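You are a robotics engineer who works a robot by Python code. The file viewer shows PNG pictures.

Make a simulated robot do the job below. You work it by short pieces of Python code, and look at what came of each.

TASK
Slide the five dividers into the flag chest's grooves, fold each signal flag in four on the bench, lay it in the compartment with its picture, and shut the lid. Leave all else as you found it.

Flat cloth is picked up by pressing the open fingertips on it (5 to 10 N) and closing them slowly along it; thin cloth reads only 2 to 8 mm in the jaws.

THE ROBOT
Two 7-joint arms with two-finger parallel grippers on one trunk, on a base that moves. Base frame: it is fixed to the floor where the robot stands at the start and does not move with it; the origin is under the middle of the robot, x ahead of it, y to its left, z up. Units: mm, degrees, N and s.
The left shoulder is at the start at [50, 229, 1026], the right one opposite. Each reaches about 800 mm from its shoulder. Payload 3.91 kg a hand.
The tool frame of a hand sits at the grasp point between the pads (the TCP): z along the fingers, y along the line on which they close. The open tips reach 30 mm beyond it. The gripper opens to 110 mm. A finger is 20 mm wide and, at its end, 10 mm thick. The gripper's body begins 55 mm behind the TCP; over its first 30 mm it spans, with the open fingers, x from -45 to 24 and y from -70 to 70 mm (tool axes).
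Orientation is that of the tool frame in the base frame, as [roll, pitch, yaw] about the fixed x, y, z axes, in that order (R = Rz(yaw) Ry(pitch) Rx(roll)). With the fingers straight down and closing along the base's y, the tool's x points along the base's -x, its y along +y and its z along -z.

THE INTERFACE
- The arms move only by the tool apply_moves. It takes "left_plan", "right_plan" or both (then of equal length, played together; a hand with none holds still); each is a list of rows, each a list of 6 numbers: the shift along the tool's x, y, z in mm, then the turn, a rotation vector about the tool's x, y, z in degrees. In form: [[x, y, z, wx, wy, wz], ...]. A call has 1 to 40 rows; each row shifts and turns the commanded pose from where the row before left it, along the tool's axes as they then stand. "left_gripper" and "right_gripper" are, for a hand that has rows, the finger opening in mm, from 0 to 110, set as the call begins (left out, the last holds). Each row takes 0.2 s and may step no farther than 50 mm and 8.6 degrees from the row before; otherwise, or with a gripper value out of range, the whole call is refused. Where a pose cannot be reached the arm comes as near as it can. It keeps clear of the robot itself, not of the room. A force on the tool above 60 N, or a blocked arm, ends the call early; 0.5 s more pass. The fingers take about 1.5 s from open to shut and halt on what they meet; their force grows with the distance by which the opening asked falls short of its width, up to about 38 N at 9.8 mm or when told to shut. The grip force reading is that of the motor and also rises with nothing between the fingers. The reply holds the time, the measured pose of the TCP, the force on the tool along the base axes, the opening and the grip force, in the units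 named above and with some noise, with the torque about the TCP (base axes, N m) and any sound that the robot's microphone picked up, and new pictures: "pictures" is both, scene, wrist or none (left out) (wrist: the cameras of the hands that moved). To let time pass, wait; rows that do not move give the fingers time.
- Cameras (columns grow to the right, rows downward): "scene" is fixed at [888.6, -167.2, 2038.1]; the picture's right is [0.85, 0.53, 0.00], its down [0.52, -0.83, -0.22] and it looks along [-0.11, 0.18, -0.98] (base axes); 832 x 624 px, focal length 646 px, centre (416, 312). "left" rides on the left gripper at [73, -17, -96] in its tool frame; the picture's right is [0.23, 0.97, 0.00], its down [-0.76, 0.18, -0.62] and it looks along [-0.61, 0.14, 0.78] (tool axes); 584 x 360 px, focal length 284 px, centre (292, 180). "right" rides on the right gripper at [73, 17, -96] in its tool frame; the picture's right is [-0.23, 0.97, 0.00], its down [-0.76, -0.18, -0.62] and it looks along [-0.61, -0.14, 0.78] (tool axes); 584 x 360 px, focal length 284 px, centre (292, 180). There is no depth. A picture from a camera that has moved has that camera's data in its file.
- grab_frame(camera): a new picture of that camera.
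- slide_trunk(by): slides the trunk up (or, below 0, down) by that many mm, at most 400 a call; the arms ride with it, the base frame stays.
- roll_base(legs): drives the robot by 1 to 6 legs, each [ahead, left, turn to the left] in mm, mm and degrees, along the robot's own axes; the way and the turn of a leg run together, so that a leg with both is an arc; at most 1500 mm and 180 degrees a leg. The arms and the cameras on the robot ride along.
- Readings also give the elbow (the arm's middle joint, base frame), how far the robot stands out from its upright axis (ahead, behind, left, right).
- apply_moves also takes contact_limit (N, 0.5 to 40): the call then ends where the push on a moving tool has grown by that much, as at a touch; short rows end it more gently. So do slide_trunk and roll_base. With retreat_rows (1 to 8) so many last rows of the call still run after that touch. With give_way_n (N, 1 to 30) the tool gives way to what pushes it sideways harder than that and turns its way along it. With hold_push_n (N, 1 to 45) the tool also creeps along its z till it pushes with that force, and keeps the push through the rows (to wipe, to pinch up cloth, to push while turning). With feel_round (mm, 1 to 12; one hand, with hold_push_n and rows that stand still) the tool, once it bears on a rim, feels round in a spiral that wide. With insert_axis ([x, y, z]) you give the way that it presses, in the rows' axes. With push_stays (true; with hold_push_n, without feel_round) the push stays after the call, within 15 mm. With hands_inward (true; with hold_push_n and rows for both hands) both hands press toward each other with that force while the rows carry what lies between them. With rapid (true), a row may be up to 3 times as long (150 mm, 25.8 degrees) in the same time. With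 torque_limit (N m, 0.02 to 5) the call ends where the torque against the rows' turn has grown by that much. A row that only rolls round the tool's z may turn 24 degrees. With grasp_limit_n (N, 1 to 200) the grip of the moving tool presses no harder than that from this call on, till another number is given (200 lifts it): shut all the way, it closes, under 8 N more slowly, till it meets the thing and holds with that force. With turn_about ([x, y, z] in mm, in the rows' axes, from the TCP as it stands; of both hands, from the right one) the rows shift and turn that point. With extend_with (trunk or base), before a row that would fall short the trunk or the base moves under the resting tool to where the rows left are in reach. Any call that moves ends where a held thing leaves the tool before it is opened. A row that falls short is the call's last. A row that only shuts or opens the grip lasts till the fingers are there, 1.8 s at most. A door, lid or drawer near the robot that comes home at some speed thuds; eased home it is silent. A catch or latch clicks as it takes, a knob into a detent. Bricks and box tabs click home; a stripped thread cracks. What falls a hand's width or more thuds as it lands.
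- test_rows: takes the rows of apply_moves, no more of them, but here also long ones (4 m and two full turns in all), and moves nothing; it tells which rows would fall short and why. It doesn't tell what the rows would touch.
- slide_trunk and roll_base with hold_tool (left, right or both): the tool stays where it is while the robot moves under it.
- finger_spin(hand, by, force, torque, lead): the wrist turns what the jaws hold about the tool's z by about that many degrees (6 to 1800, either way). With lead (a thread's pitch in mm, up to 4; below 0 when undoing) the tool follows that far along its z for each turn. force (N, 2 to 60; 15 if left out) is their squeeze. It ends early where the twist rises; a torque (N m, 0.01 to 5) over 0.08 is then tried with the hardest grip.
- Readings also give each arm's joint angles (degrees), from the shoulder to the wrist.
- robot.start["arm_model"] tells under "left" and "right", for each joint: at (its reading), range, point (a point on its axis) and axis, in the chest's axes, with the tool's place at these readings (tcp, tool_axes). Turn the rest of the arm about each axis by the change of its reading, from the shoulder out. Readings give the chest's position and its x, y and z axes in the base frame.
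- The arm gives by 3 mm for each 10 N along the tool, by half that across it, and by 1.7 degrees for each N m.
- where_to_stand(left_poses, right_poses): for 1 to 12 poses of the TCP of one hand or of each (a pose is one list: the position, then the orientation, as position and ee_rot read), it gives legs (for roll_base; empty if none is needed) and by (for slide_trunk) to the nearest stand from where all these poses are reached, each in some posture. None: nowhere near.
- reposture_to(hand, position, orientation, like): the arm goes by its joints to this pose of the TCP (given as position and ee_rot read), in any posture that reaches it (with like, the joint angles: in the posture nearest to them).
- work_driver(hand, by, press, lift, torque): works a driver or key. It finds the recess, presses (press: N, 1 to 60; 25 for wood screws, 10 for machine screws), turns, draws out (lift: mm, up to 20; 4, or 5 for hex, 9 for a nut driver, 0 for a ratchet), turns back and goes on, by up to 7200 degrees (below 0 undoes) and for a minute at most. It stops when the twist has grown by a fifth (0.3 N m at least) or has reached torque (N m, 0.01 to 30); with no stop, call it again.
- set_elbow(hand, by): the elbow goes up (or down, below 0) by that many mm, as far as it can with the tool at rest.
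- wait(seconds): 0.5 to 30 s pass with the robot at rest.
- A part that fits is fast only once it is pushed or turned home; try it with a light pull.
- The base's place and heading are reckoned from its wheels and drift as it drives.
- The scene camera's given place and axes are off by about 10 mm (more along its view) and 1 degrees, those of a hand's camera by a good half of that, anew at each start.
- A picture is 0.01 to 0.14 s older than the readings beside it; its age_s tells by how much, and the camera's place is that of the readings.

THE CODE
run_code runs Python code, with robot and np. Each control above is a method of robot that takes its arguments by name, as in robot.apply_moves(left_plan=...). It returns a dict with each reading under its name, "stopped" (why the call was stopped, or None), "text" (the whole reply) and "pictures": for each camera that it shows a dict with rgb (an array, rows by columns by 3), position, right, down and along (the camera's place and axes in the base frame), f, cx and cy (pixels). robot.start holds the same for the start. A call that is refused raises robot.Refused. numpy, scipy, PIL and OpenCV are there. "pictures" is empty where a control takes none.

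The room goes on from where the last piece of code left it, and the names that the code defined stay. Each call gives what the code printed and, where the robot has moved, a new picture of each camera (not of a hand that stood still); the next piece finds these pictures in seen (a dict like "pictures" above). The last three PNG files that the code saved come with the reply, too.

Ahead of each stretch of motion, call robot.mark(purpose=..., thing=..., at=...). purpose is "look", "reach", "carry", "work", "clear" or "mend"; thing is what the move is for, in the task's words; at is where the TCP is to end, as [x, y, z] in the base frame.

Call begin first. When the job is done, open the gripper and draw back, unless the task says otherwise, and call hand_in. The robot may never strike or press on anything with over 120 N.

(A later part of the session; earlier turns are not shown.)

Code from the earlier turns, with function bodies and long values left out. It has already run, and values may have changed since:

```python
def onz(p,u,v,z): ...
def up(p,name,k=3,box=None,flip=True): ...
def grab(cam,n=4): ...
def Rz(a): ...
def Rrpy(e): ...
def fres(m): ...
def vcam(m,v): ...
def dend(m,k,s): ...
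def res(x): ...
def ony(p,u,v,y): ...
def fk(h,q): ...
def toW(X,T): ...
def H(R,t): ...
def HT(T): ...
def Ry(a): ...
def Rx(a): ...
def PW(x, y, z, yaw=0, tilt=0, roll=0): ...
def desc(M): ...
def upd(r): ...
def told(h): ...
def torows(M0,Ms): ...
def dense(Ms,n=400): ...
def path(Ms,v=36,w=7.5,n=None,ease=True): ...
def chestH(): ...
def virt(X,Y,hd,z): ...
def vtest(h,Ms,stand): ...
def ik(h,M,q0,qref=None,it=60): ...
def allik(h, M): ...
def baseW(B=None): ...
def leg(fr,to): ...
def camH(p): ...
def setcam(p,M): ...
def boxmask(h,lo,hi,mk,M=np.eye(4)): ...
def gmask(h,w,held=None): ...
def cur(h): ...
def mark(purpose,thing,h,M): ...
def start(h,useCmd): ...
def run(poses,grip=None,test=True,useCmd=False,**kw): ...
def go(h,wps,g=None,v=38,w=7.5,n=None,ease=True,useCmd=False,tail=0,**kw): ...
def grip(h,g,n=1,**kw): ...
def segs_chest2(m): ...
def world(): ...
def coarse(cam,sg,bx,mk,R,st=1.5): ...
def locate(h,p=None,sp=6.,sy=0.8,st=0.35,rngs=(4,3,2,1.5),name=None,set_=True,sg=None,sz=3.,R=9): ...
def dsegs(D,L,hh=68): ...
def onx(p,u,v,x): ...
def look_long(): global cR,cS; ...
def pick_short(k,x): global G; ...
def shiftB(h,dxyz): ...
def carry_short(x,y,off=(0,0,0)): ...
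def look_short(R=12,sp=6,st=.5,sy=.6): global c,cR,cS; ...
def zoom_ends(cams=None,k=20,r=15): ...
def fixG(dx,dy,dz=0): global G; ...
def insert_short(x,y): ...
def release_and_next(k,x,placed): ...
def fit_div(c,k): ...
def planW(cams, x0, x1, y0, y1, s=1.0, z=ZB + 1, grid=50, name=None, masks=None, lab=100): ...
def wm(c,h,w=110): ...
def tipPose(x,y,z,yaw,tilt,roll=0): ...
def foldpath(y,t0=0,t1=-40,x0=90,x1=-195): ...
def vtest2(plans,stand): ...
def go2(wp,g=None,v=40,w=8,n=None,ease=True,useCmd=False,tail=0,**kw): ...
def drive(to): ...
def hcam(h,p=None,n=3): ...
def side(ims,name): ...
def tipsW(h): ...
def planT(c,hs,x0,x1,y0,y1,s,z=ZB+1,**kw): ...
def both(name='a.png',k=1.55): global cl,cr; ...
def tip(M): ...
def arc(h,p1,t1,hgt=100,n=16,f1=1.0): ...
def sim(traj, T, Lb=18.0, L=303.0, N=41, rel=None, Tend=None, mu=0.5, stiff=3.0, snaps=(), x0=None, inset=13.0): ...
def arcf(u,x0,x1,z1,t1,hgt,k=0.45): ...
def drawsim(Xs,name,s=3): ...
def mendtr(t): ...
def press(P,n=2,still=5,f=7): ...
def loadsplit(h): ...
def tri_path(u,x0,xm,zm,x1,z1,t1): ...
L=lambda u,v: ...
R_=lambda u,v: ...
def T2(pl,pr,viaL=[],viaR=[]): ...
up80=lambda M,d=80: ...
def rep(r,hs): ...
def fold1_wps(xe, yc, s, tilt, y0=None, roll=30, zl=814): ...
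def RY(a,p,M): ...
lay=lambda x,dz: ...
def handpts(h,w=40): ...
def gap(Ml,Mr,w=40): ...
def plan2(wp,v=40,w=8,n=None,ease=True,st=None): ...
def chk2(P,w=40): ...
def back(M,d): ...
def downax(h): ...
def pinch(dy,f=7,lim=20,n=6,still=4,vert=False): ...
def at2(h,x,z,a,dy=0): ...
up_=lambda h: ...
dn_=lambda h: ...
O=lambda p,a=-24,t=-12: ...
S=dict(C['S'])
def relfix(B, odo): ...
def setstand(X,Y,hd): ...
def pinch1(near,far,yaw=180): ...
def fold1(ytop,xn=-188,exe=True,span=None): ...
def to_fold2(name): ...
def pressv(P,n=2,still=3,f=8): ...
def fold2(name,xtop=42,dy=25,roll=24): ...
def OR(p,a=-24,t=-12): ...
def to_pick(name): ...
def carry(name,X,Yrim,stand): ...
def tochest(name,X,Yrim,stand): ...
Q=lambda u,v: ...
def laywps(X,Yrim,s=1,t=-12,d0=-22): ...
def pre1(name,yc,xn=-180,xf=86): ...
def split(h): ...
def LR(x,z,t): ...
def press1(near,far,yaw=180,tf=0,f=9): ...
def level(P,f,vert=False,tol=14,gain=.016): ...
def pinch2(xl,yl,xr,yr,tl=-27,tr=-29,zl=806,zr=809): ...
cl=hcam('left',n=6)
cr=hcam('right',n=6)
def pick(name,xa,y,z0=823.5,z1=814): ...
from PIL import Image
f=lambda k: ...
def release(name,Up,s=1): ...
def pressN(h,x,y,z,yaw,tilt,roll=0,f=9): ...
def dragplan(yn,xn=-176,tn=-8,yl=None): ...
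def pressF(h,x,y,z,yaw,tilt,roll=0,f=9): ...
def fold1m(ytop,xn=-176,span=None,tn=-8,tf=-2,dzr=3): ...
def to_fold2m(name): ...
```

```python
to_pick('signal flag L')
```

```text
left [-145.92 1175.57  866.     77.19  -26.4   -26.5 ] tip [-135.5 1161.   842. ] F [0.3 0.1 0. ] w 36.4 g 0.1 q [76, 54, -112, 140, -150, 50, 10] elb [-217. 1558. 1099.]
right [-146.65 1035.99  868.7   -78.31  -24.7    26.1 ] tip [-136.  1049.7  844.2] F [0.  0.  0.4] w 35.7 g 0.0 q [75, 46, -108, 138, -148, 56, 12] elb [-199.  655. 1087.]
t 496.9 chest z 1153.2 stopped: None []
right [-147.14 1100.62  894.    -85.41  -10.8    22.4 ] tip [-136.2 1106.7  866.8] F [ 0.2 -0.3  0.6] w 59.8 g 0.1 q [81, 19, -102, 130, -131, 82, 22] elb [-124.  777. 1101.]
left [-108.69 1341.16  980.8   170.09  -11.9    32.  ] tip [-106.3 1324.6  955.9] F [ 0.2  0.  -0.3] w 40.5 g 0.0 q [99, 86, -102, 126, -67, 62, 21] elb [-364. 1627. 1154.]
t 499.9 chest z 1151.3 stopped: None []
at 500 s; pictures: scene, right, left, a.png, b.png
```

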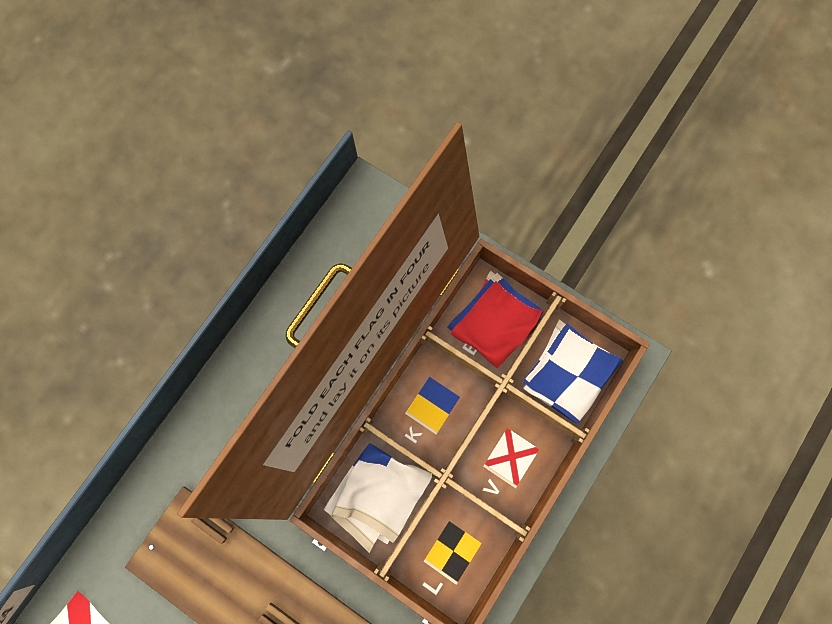

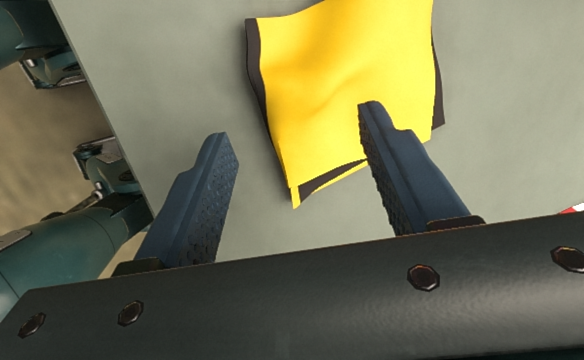

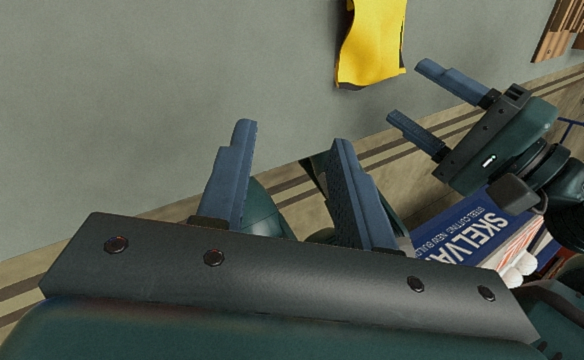

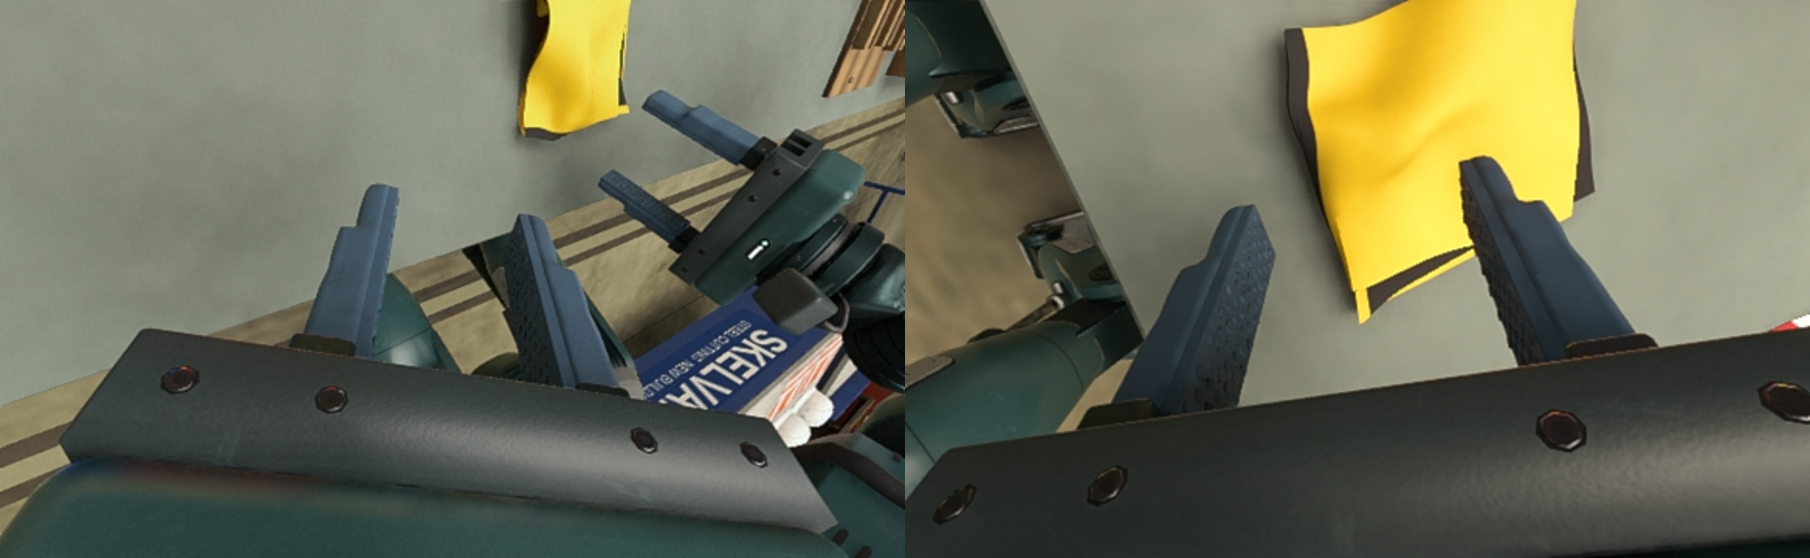

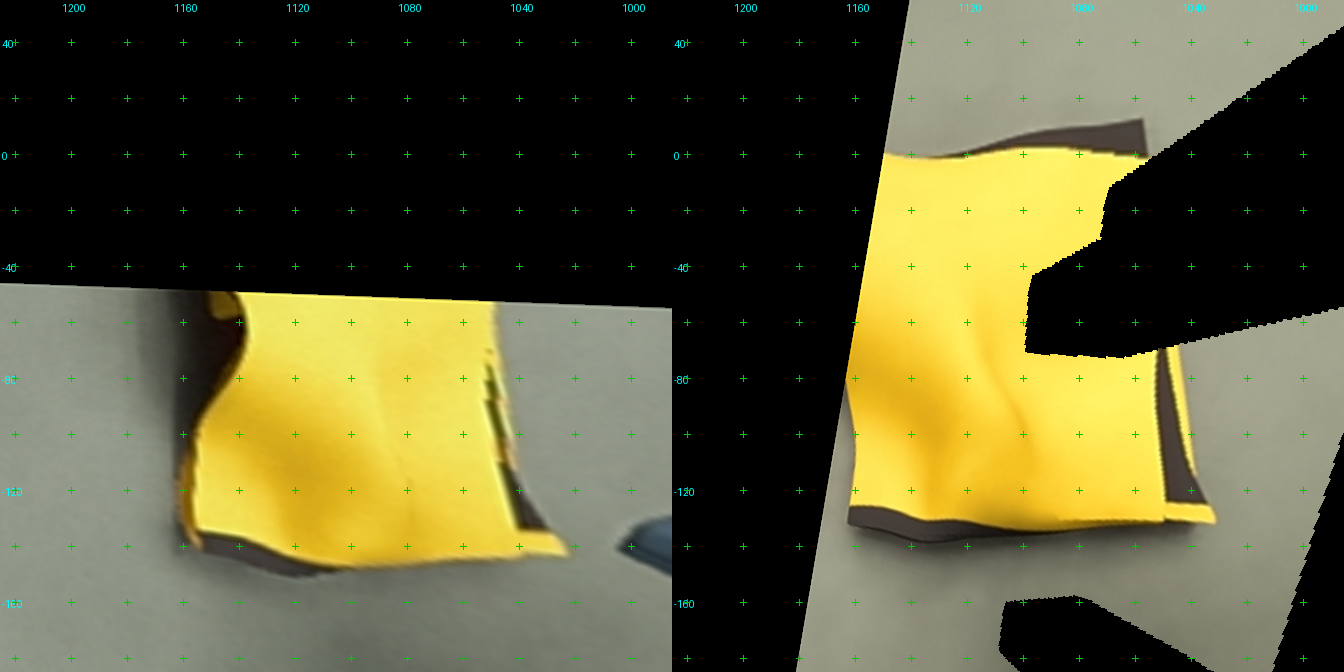

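```python
c=hcam('left',n=6)
im=Image.fromarray(c['rgb']).crop((310,0,430,100)).resize((1320,1100),Image.LANCZOS)
a=np.array(im).astype(float)/255;Image.fromarray(np.uint8(a**.5*255)).save('a.png')
for u,v in [(352,5),(345,10),(336,55),(350,22)]: print([onz(c,u,v,z).round(0) for z in (802,815,830)])
```

```text
[array([ -54., 1139.,  802.]), array([ -53., 1151.,  815.]), array([ -52., 1166.,  830.])]
[array([ -58., 1149.,  802.]), array([ -57., 1161.,  815.]), array([ -56., 1175.,  830.])]
[array([-103., 1158.,  802.]), array([-100., 1170.,  815.]), array([ -96., 1183.,  830.])]
[array([ -70., 1140.,  802.]), array([ -68., 1152.,  815.]), array([ -66., 1167.,  830.])]
at 500 s; pictures: a.png
```

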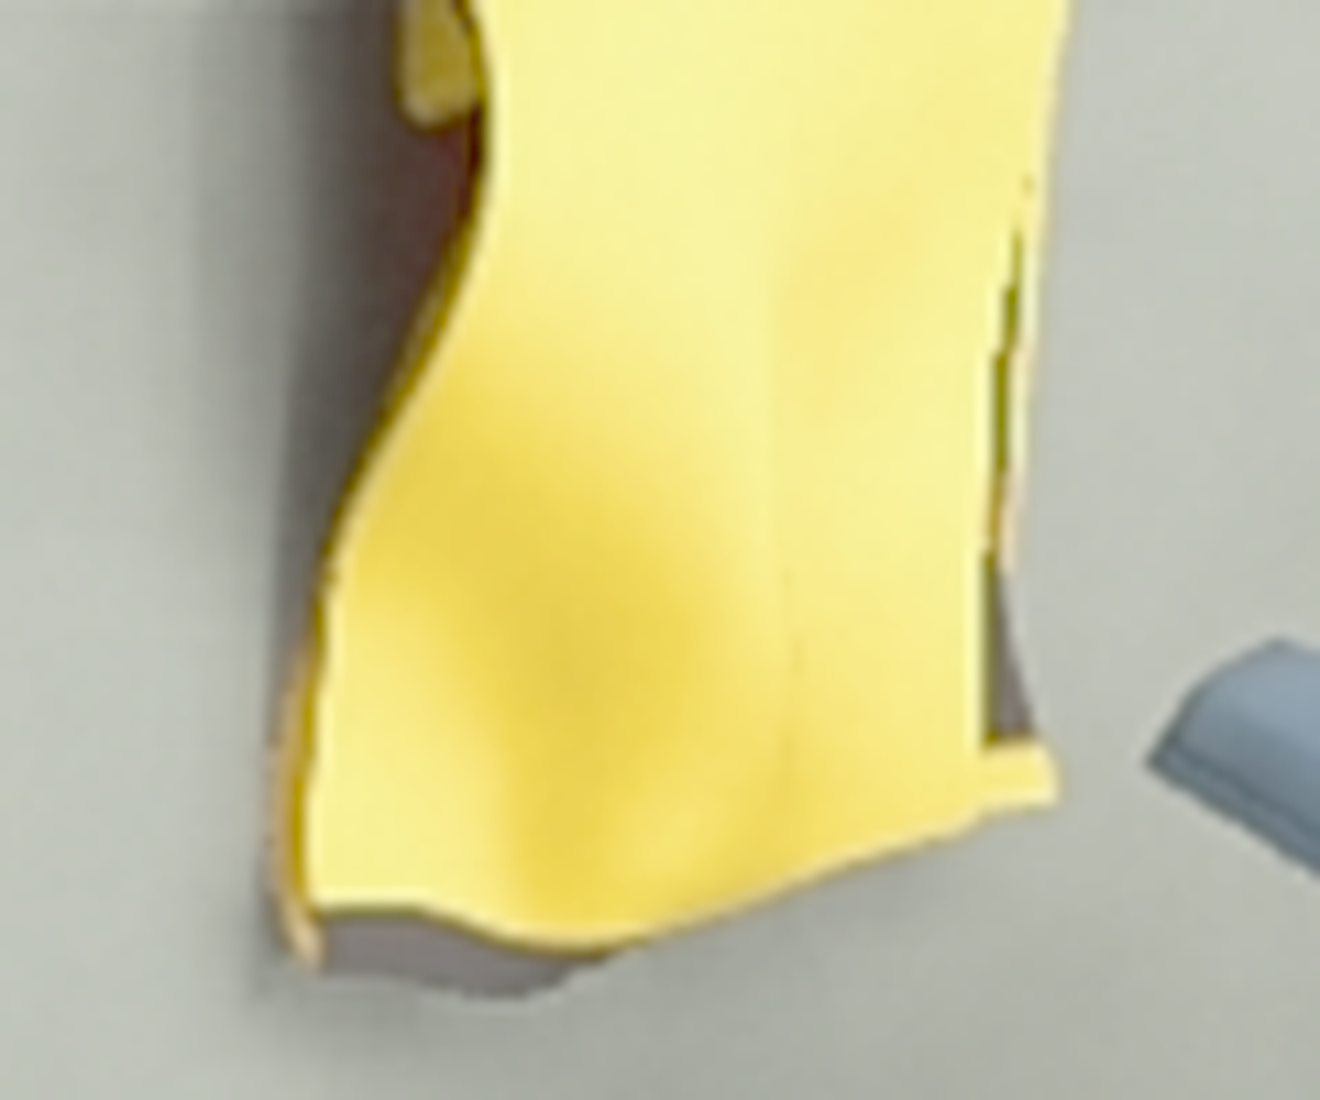

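```python
pick('signal flag L',-140,1102)
```

```text
right [-133.16 1096.64  850.7   -84.91  -11.     24.5 ] tip [-121.2 1102.9  823.9] F [-0.5 -0.1  0.8] w 59.8 g 0.0 q [77, 21, -107, 126, -140, 78, 21] elb [-131.  772. 1077.]
t 501.1 chest z 1151.3 stopped: None []
right [-118.41 1095.05  842.8   -85.21  -10.9    24.7 ] tip [-106.4 1101.2  816. ] F [ 0.7 -0.7  3.8] w 3.7 g 34.2 q [76, 21, -107, 124, -140, 75, 20] elb [-132.  769. 1076.]
t 503.6 chest z 1151.4 stopped: None []
at 504 s; pictures: scene, right, a.png
```

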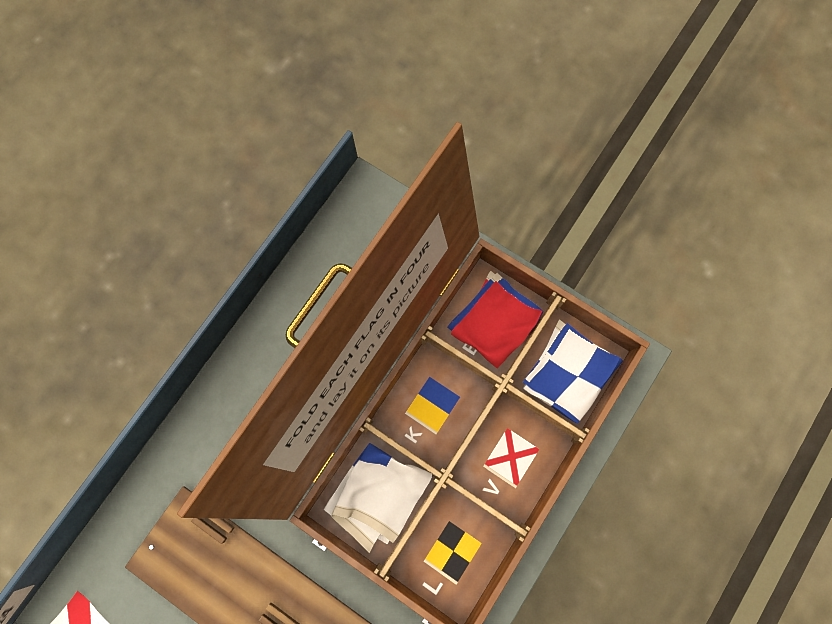

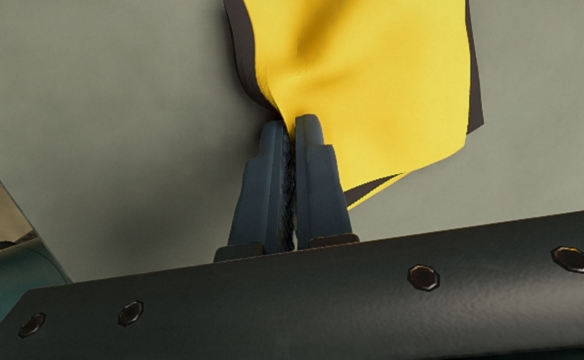

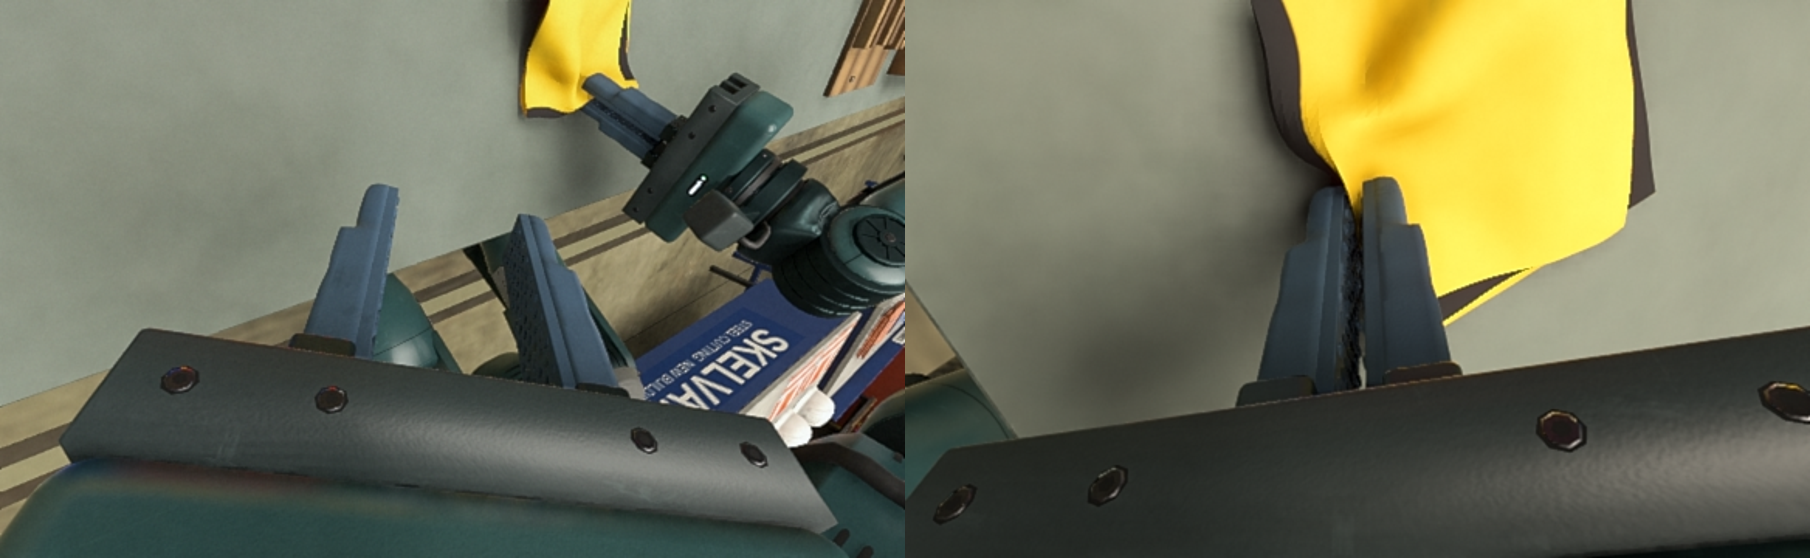

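```python
t=tip(cur('right'))
Up=tipPose(-104,1075,972,250,-12,3)
mark('carry','signal flag L','right',Up)
go('right',[OR([t[0]+6,t[1]-5,875],-17),Up],v=34,w=8.3)
both('a.png')
c=hcam('left',n=6)
im=Image.fromarray(c['rgb']).crop((300,0,584,200)).resize((1420,1000),Image.LANCZOS)
a=np.array(im).astype(float)/255;Image.fromarray(np.uint8(a**.7*255)).save('b.png')
```

```text
right [-107.75 1069.28  999.6  -110.31  -11.9     2.7 ] tip [-104.3 1074.6  970.3] F [-0.1  0.1  0. ] w 3.7 g 19.2 q [92, 28, -86, 121, -93, 84, 23] elb [-135.  735. 1166.]
t 505.4 chest z 1152.7 stopped: None []
at 506 s; pictures: scene, right, a.png, b.png
```

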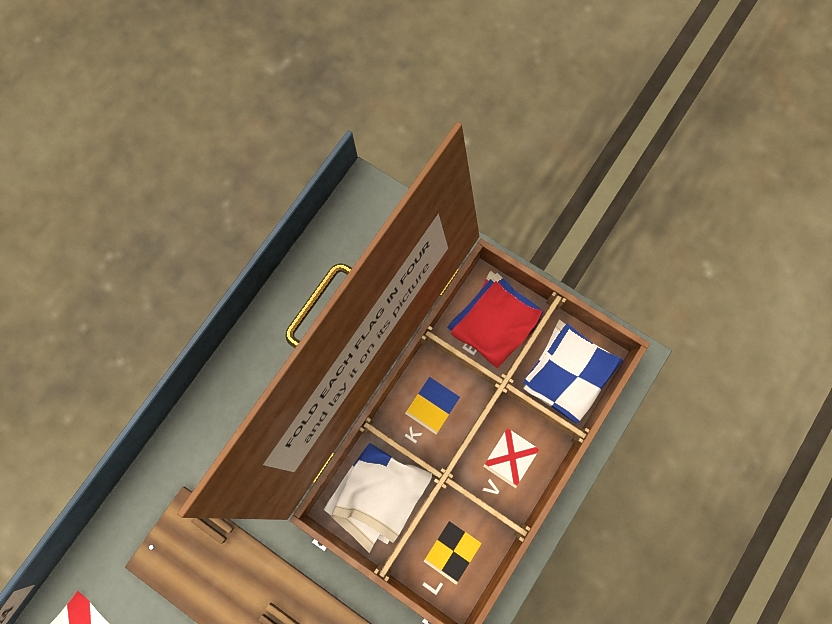

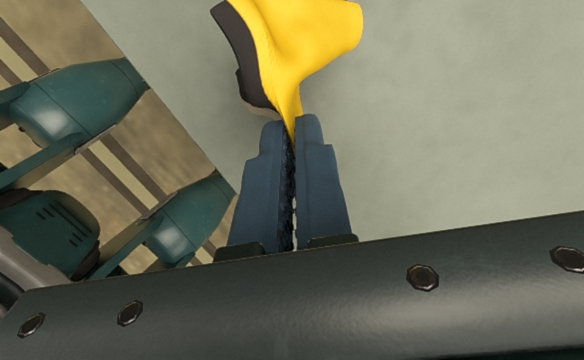

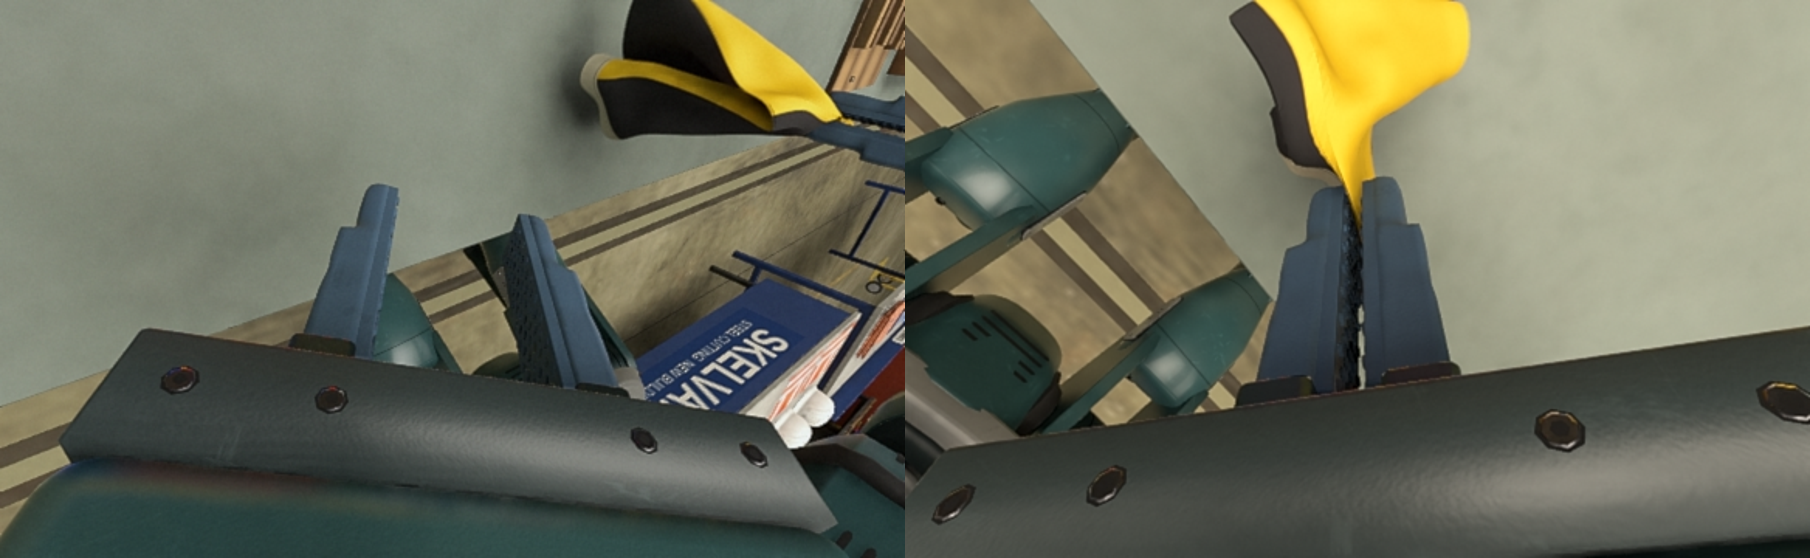

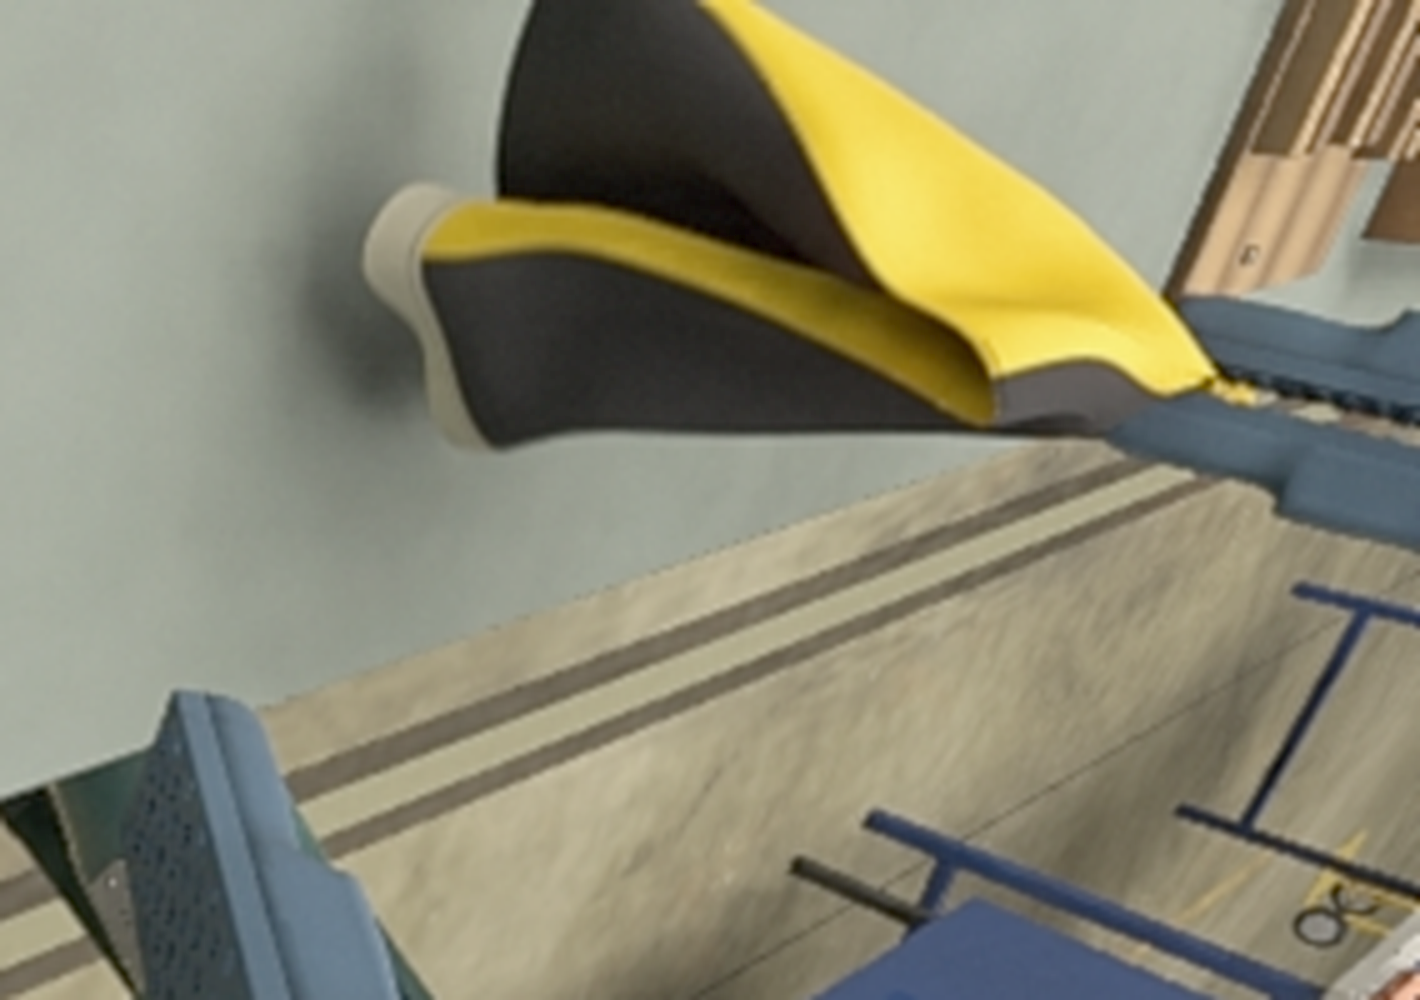

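```python
def carry2(name,X,Yrim,stand,k=.3):
    b=baseW();t=tip(cur('right'))
    rel=np.array([X-stand[0],Yrim-30-stand[1]]);p=b[:2]+Rz(b[2])[:2,:2]@rel
    Cp=tipPose(p[0],p[1],1035,180+b[2],-12)
    mark('carry',name,'right',Cp)
    go('right',[Cp],v=38,w=8.3)
carry2('signal flag L',-80,103,(-465,420))
tochest('signal flag L',-82,90,(-467,436,0))
locate('right',R=30,name='b.png');print(baseW())
```

```text
right [ -91.02  738.65 1063.9   179.49  -12.1    -0.3 ] tip [ -84.7  738.7 1034.6] F [ 0.2 -0.2  0.2] w 3.7 g 19.2 q [97, 82, -78, 122, -86, 96, 41] elb [-358.  562. 1164.]
t 508.7 chest z 1151.7 stopped: None []
leg [   3.1 -656.5    0.9] -> [-459.94  440.12    0.19] stopped None []
[ -85.05   89.28 1063.8   179.99  -12.1    -0.2 ] 3.7
locate right: n=416 med=0.30 in=0.78 delta [ 8.27  3.14 -2.15  0.47 -0.09  1.17] sd [0.44 0.41 0.22 0.07 0.09 0.04] pose [ -76.78   92.42 1061.65 -178.94  -12.2    -0.68]
[-457.11  444.18    1.36]
at 515 s; pictures: scene, right, left, b.png
```

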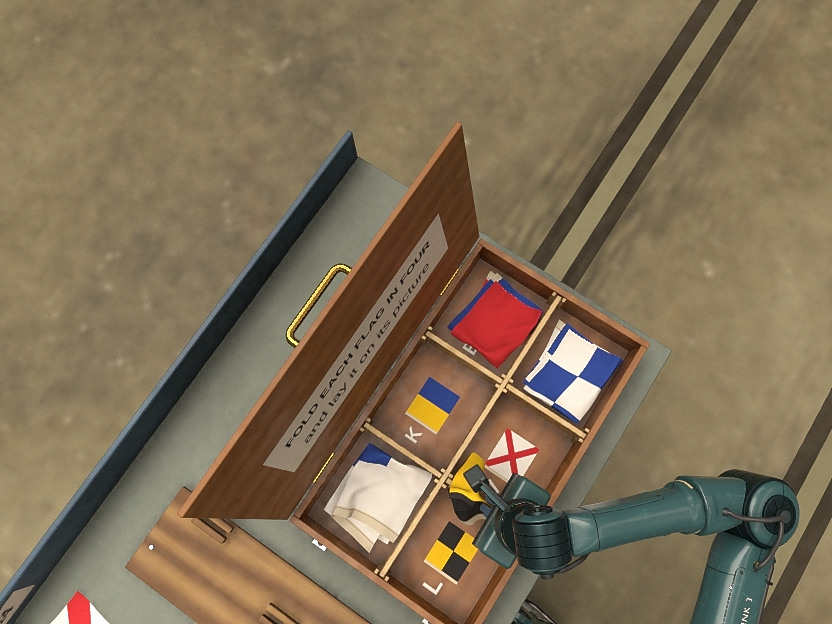

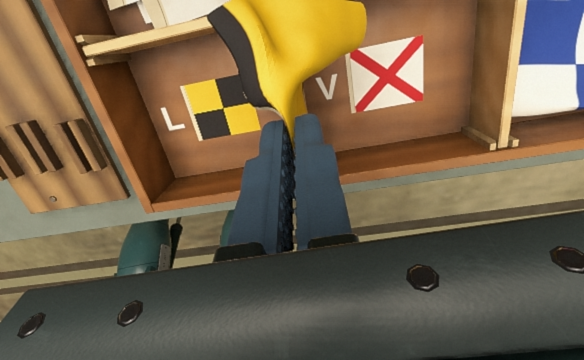

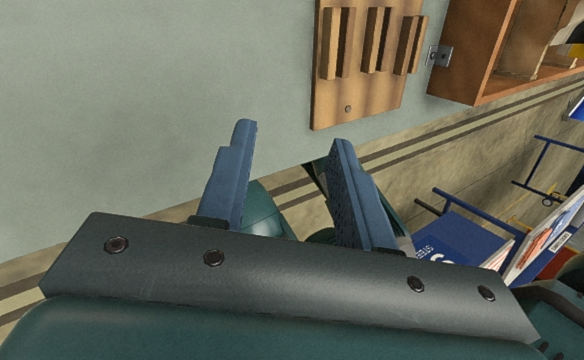

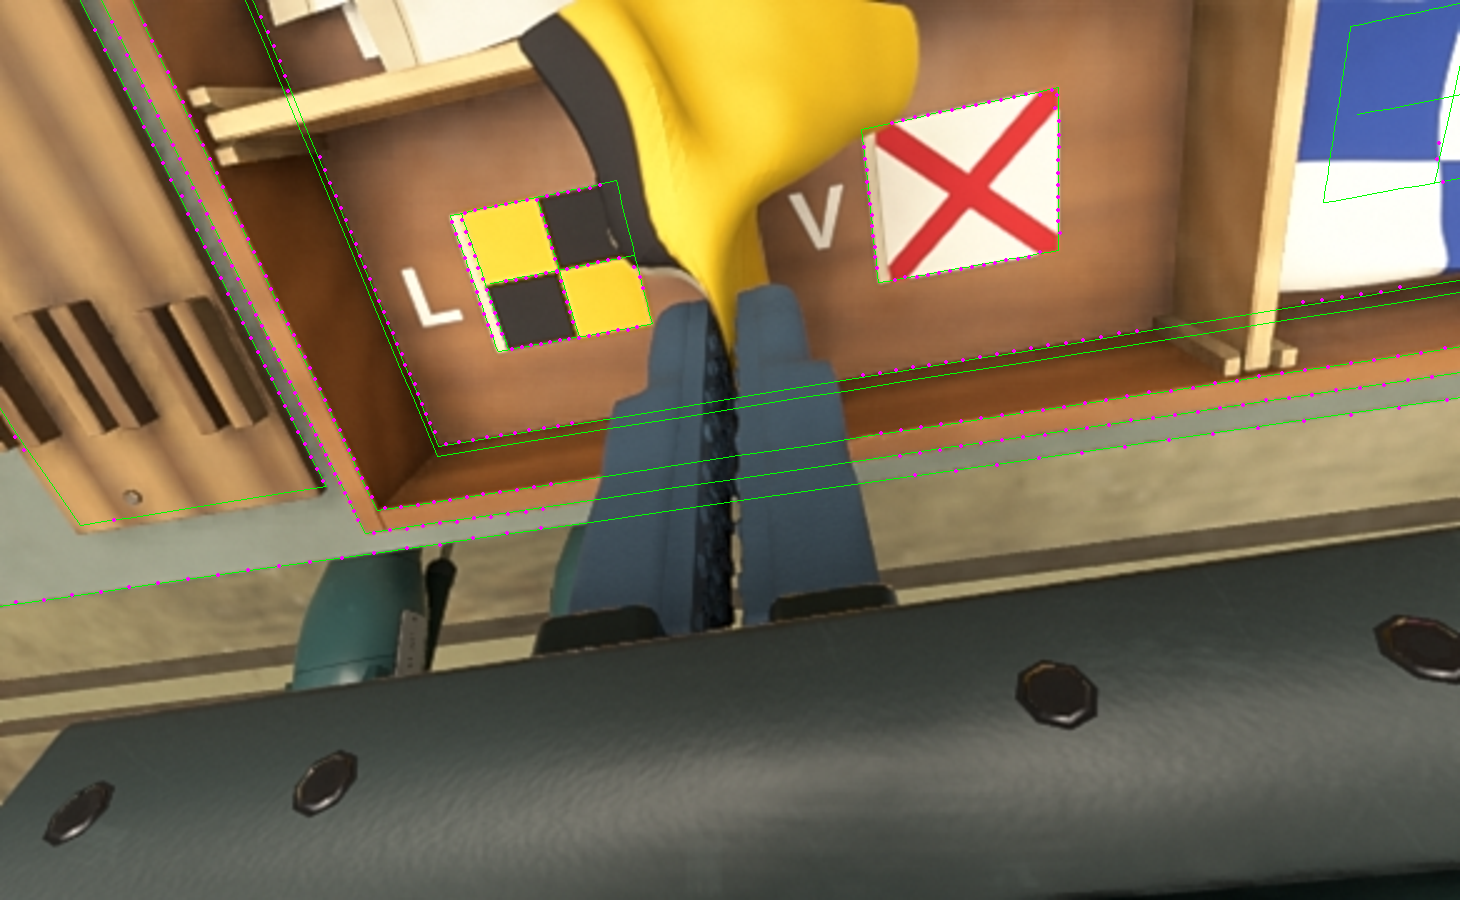

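```python
S['rgb']=grab('scene',3)['rgb']
up(S,'a.png',k=7,box=(410,430,570,590),flip=False)
for u,v in [(476,453),(449,487),(460,520),(480,520)]:
    print([onz(S,u,v,z).round(0) for z in (1010,880)])
c=hcam('right')
for u,v in [(208,15),(366,15),(248,100),(280,112)]:
    print([onz(c,u,v,z).round(0) for z in (1030,950,880)])
```

```text
[array([ -15.,   39., 1010.]), array([-23.,  33., 880.])]
[array([  -8.,  105., 1010.]), array([-15., 107., 880.])]
[array([ -48.,  137., 1010.]), array([-61., 143., 880.])]
[array([ -74.,  120., 1010.]), array([-89., 124., 880.])]
[array([ -15.,  117., 1030.]), array([ -5., 141., 950.]), array([  4., 162., 880.])]
[array([ -28.,   55., 1030.]), array([-25.,  41., 950.]), array([-23.,  29., 880.])]
[array([ -51.,  110., 1030.]), array([-62., 130., 950.]), array([-73., 147., 880.])]
[array([ -59.,   97., 1030.]), array([-75., 108., 950.]), array([-90., 118., 880.])]
at 517 s; pictures: a.png
```

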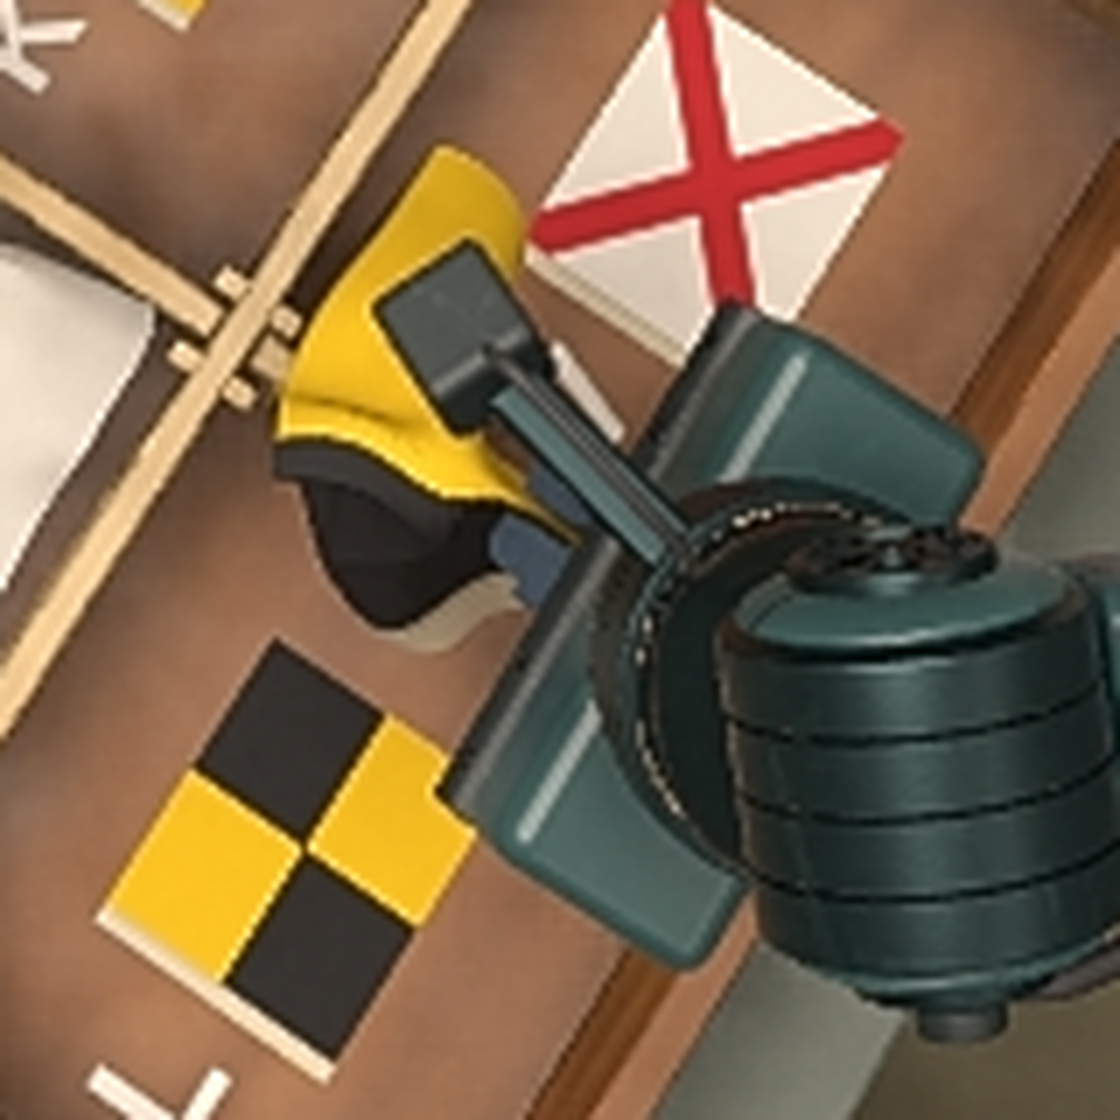

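```python
W_=laywps(-86,103)
W_=[tipPose(-80,52,1031,180,-12),tipPose(-85,40,1014,180,-12),tipPose(-86,62,993,180,-12)]+W_[1:]
W_[-1]=tipPose(-86,256,830,180,-12,12)
mark('carry','signal flag L','right',W_[-1])
go('right',W_,v=24)
S['rgb']=grab('scene',3)['rgb'];up(S,'a.png',k=6,box=(370,460,560,624),flip=False)
```

```text
right [ -92.03  262.07  859.2  -179.94  -12.09   11.62] tip [-85.9 256.  830.5] F [-0.1 -0.3  1.7] w 3.7 g 19.4 q [76, 45, -98, 126, -122, 93, 86] elb [-178.    7. 1088.]
t 520.4 chest z 1151.9 stopped: None []
at 520 s; pictures: scene, right, a.png
```

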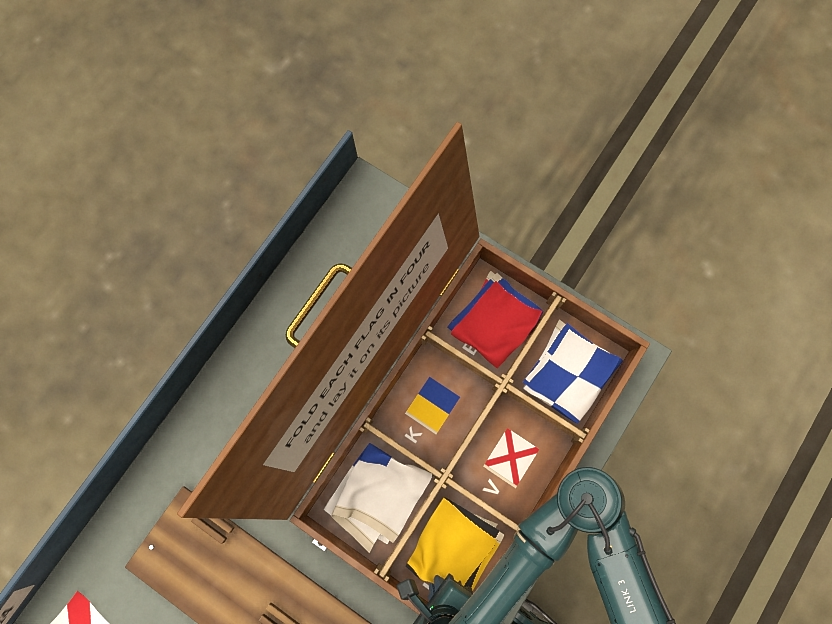

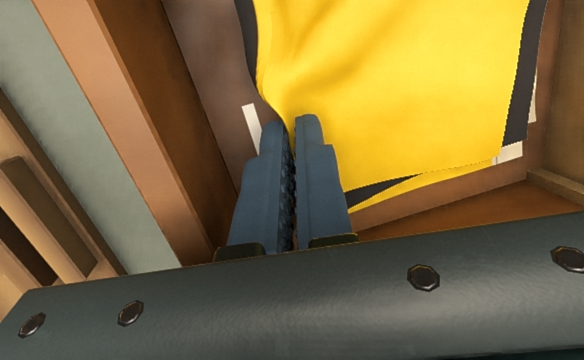

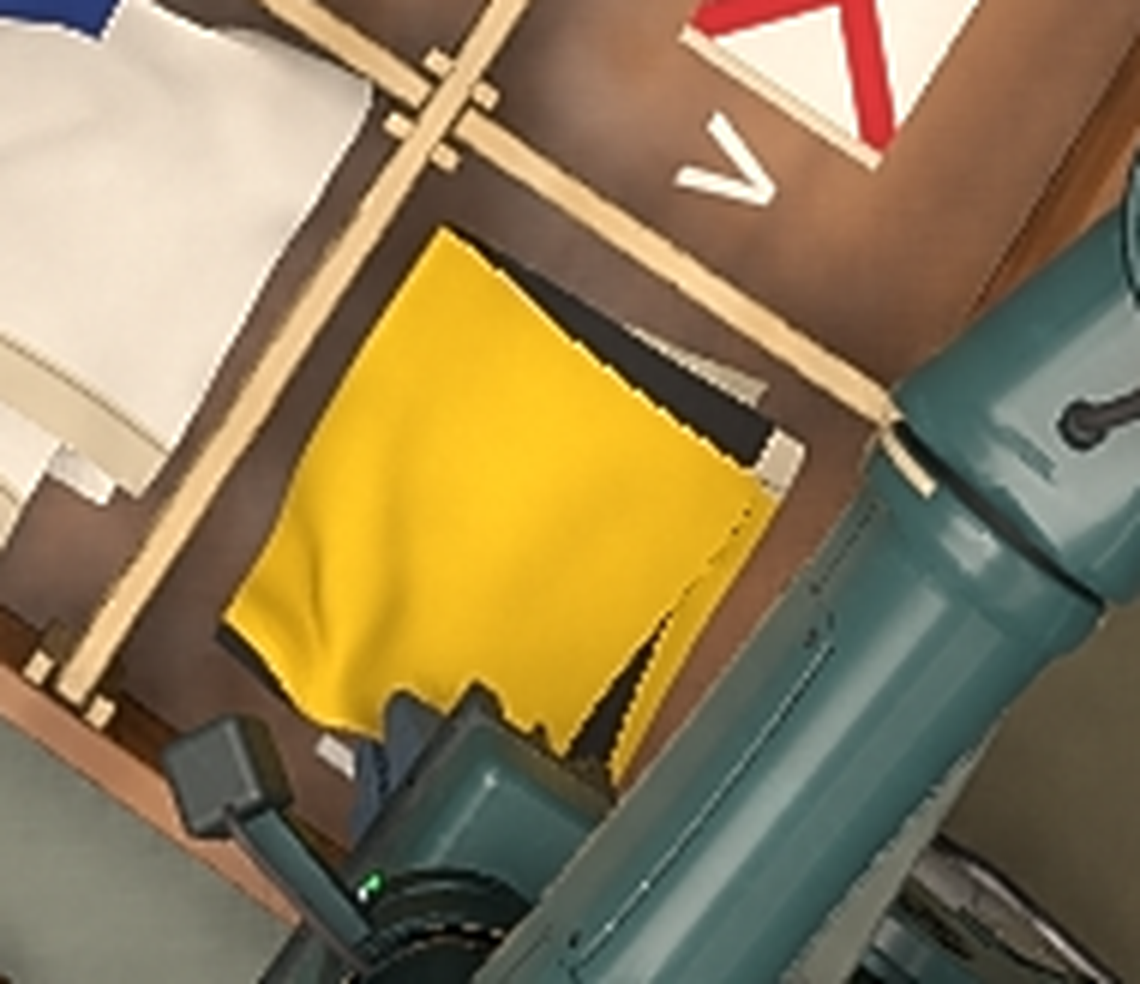

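```python
release('signal flag L',tipPose(70,345,975,181,-14,0))
```

```text
right [  63.54  345.74 1002.73 -179.15  -13.8     0.52] tip [ 70.7 345.6 973.6] F [-0.1 -0.2  0.2] w 25.8 g 0.1 q [90, 28, -83, 93, -103, 92, 64] elb [-123.   83. 1151.]
t 523.1 chest z 1152.0 stopped: None []
at 523 s; pictures: scene, right, a.png
```

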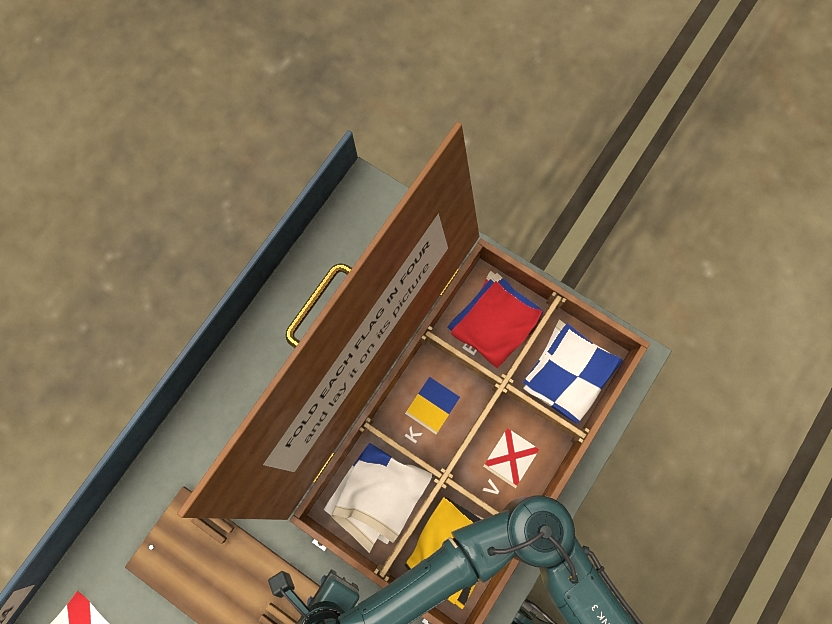

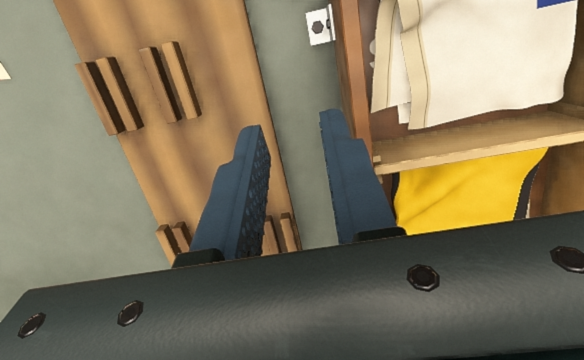

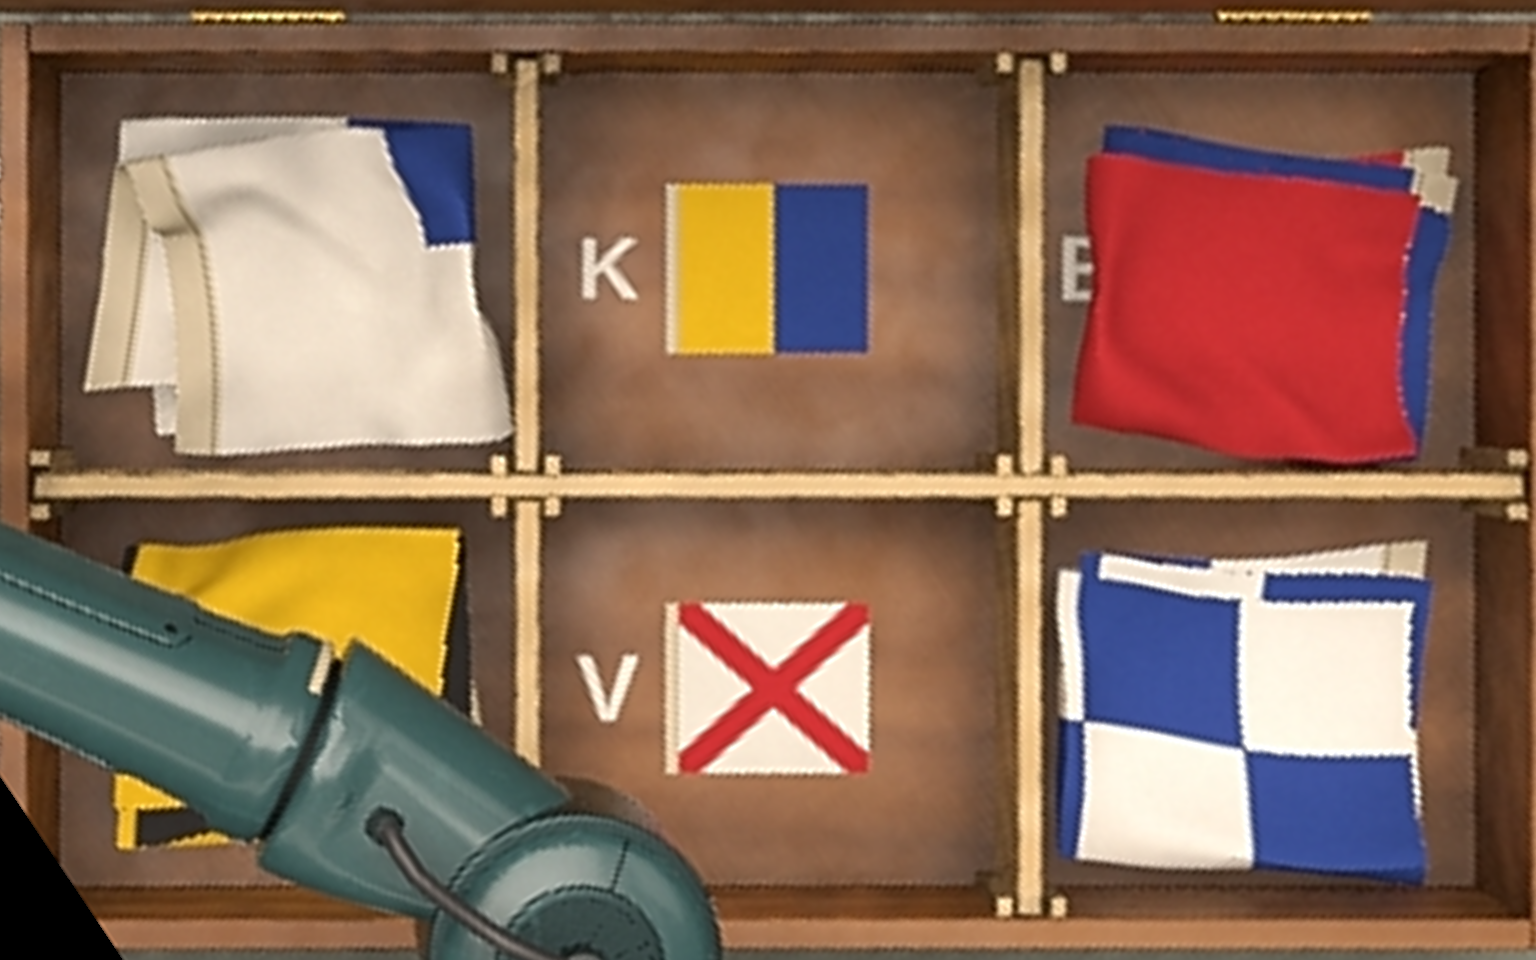

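```python
b=baseW();setstand(*b)
mark('reach','signal flag K','right',[52,1270,1005])
drive((-470,1368,0))
both('a.png')
side([planW([c],-300,300,1000,1750,1.2,z=801,grid=50,lab=100) for c in (cl,cr)],'b.png')
print(desc(cur('left')),desc(cur('right')))
```

```text
leg [ -2.  924.1  -1.4] -> [-470.82 1387.61   -1.34] stopped None []
[-115.38 1630.06  980.5   169.76  -11.9    32.  ] [  49.43 1275.04 1002.5   178.66  -13.9     0.9 ]
at 532 s; pictures: scene, right, left, a.png, b.png
```

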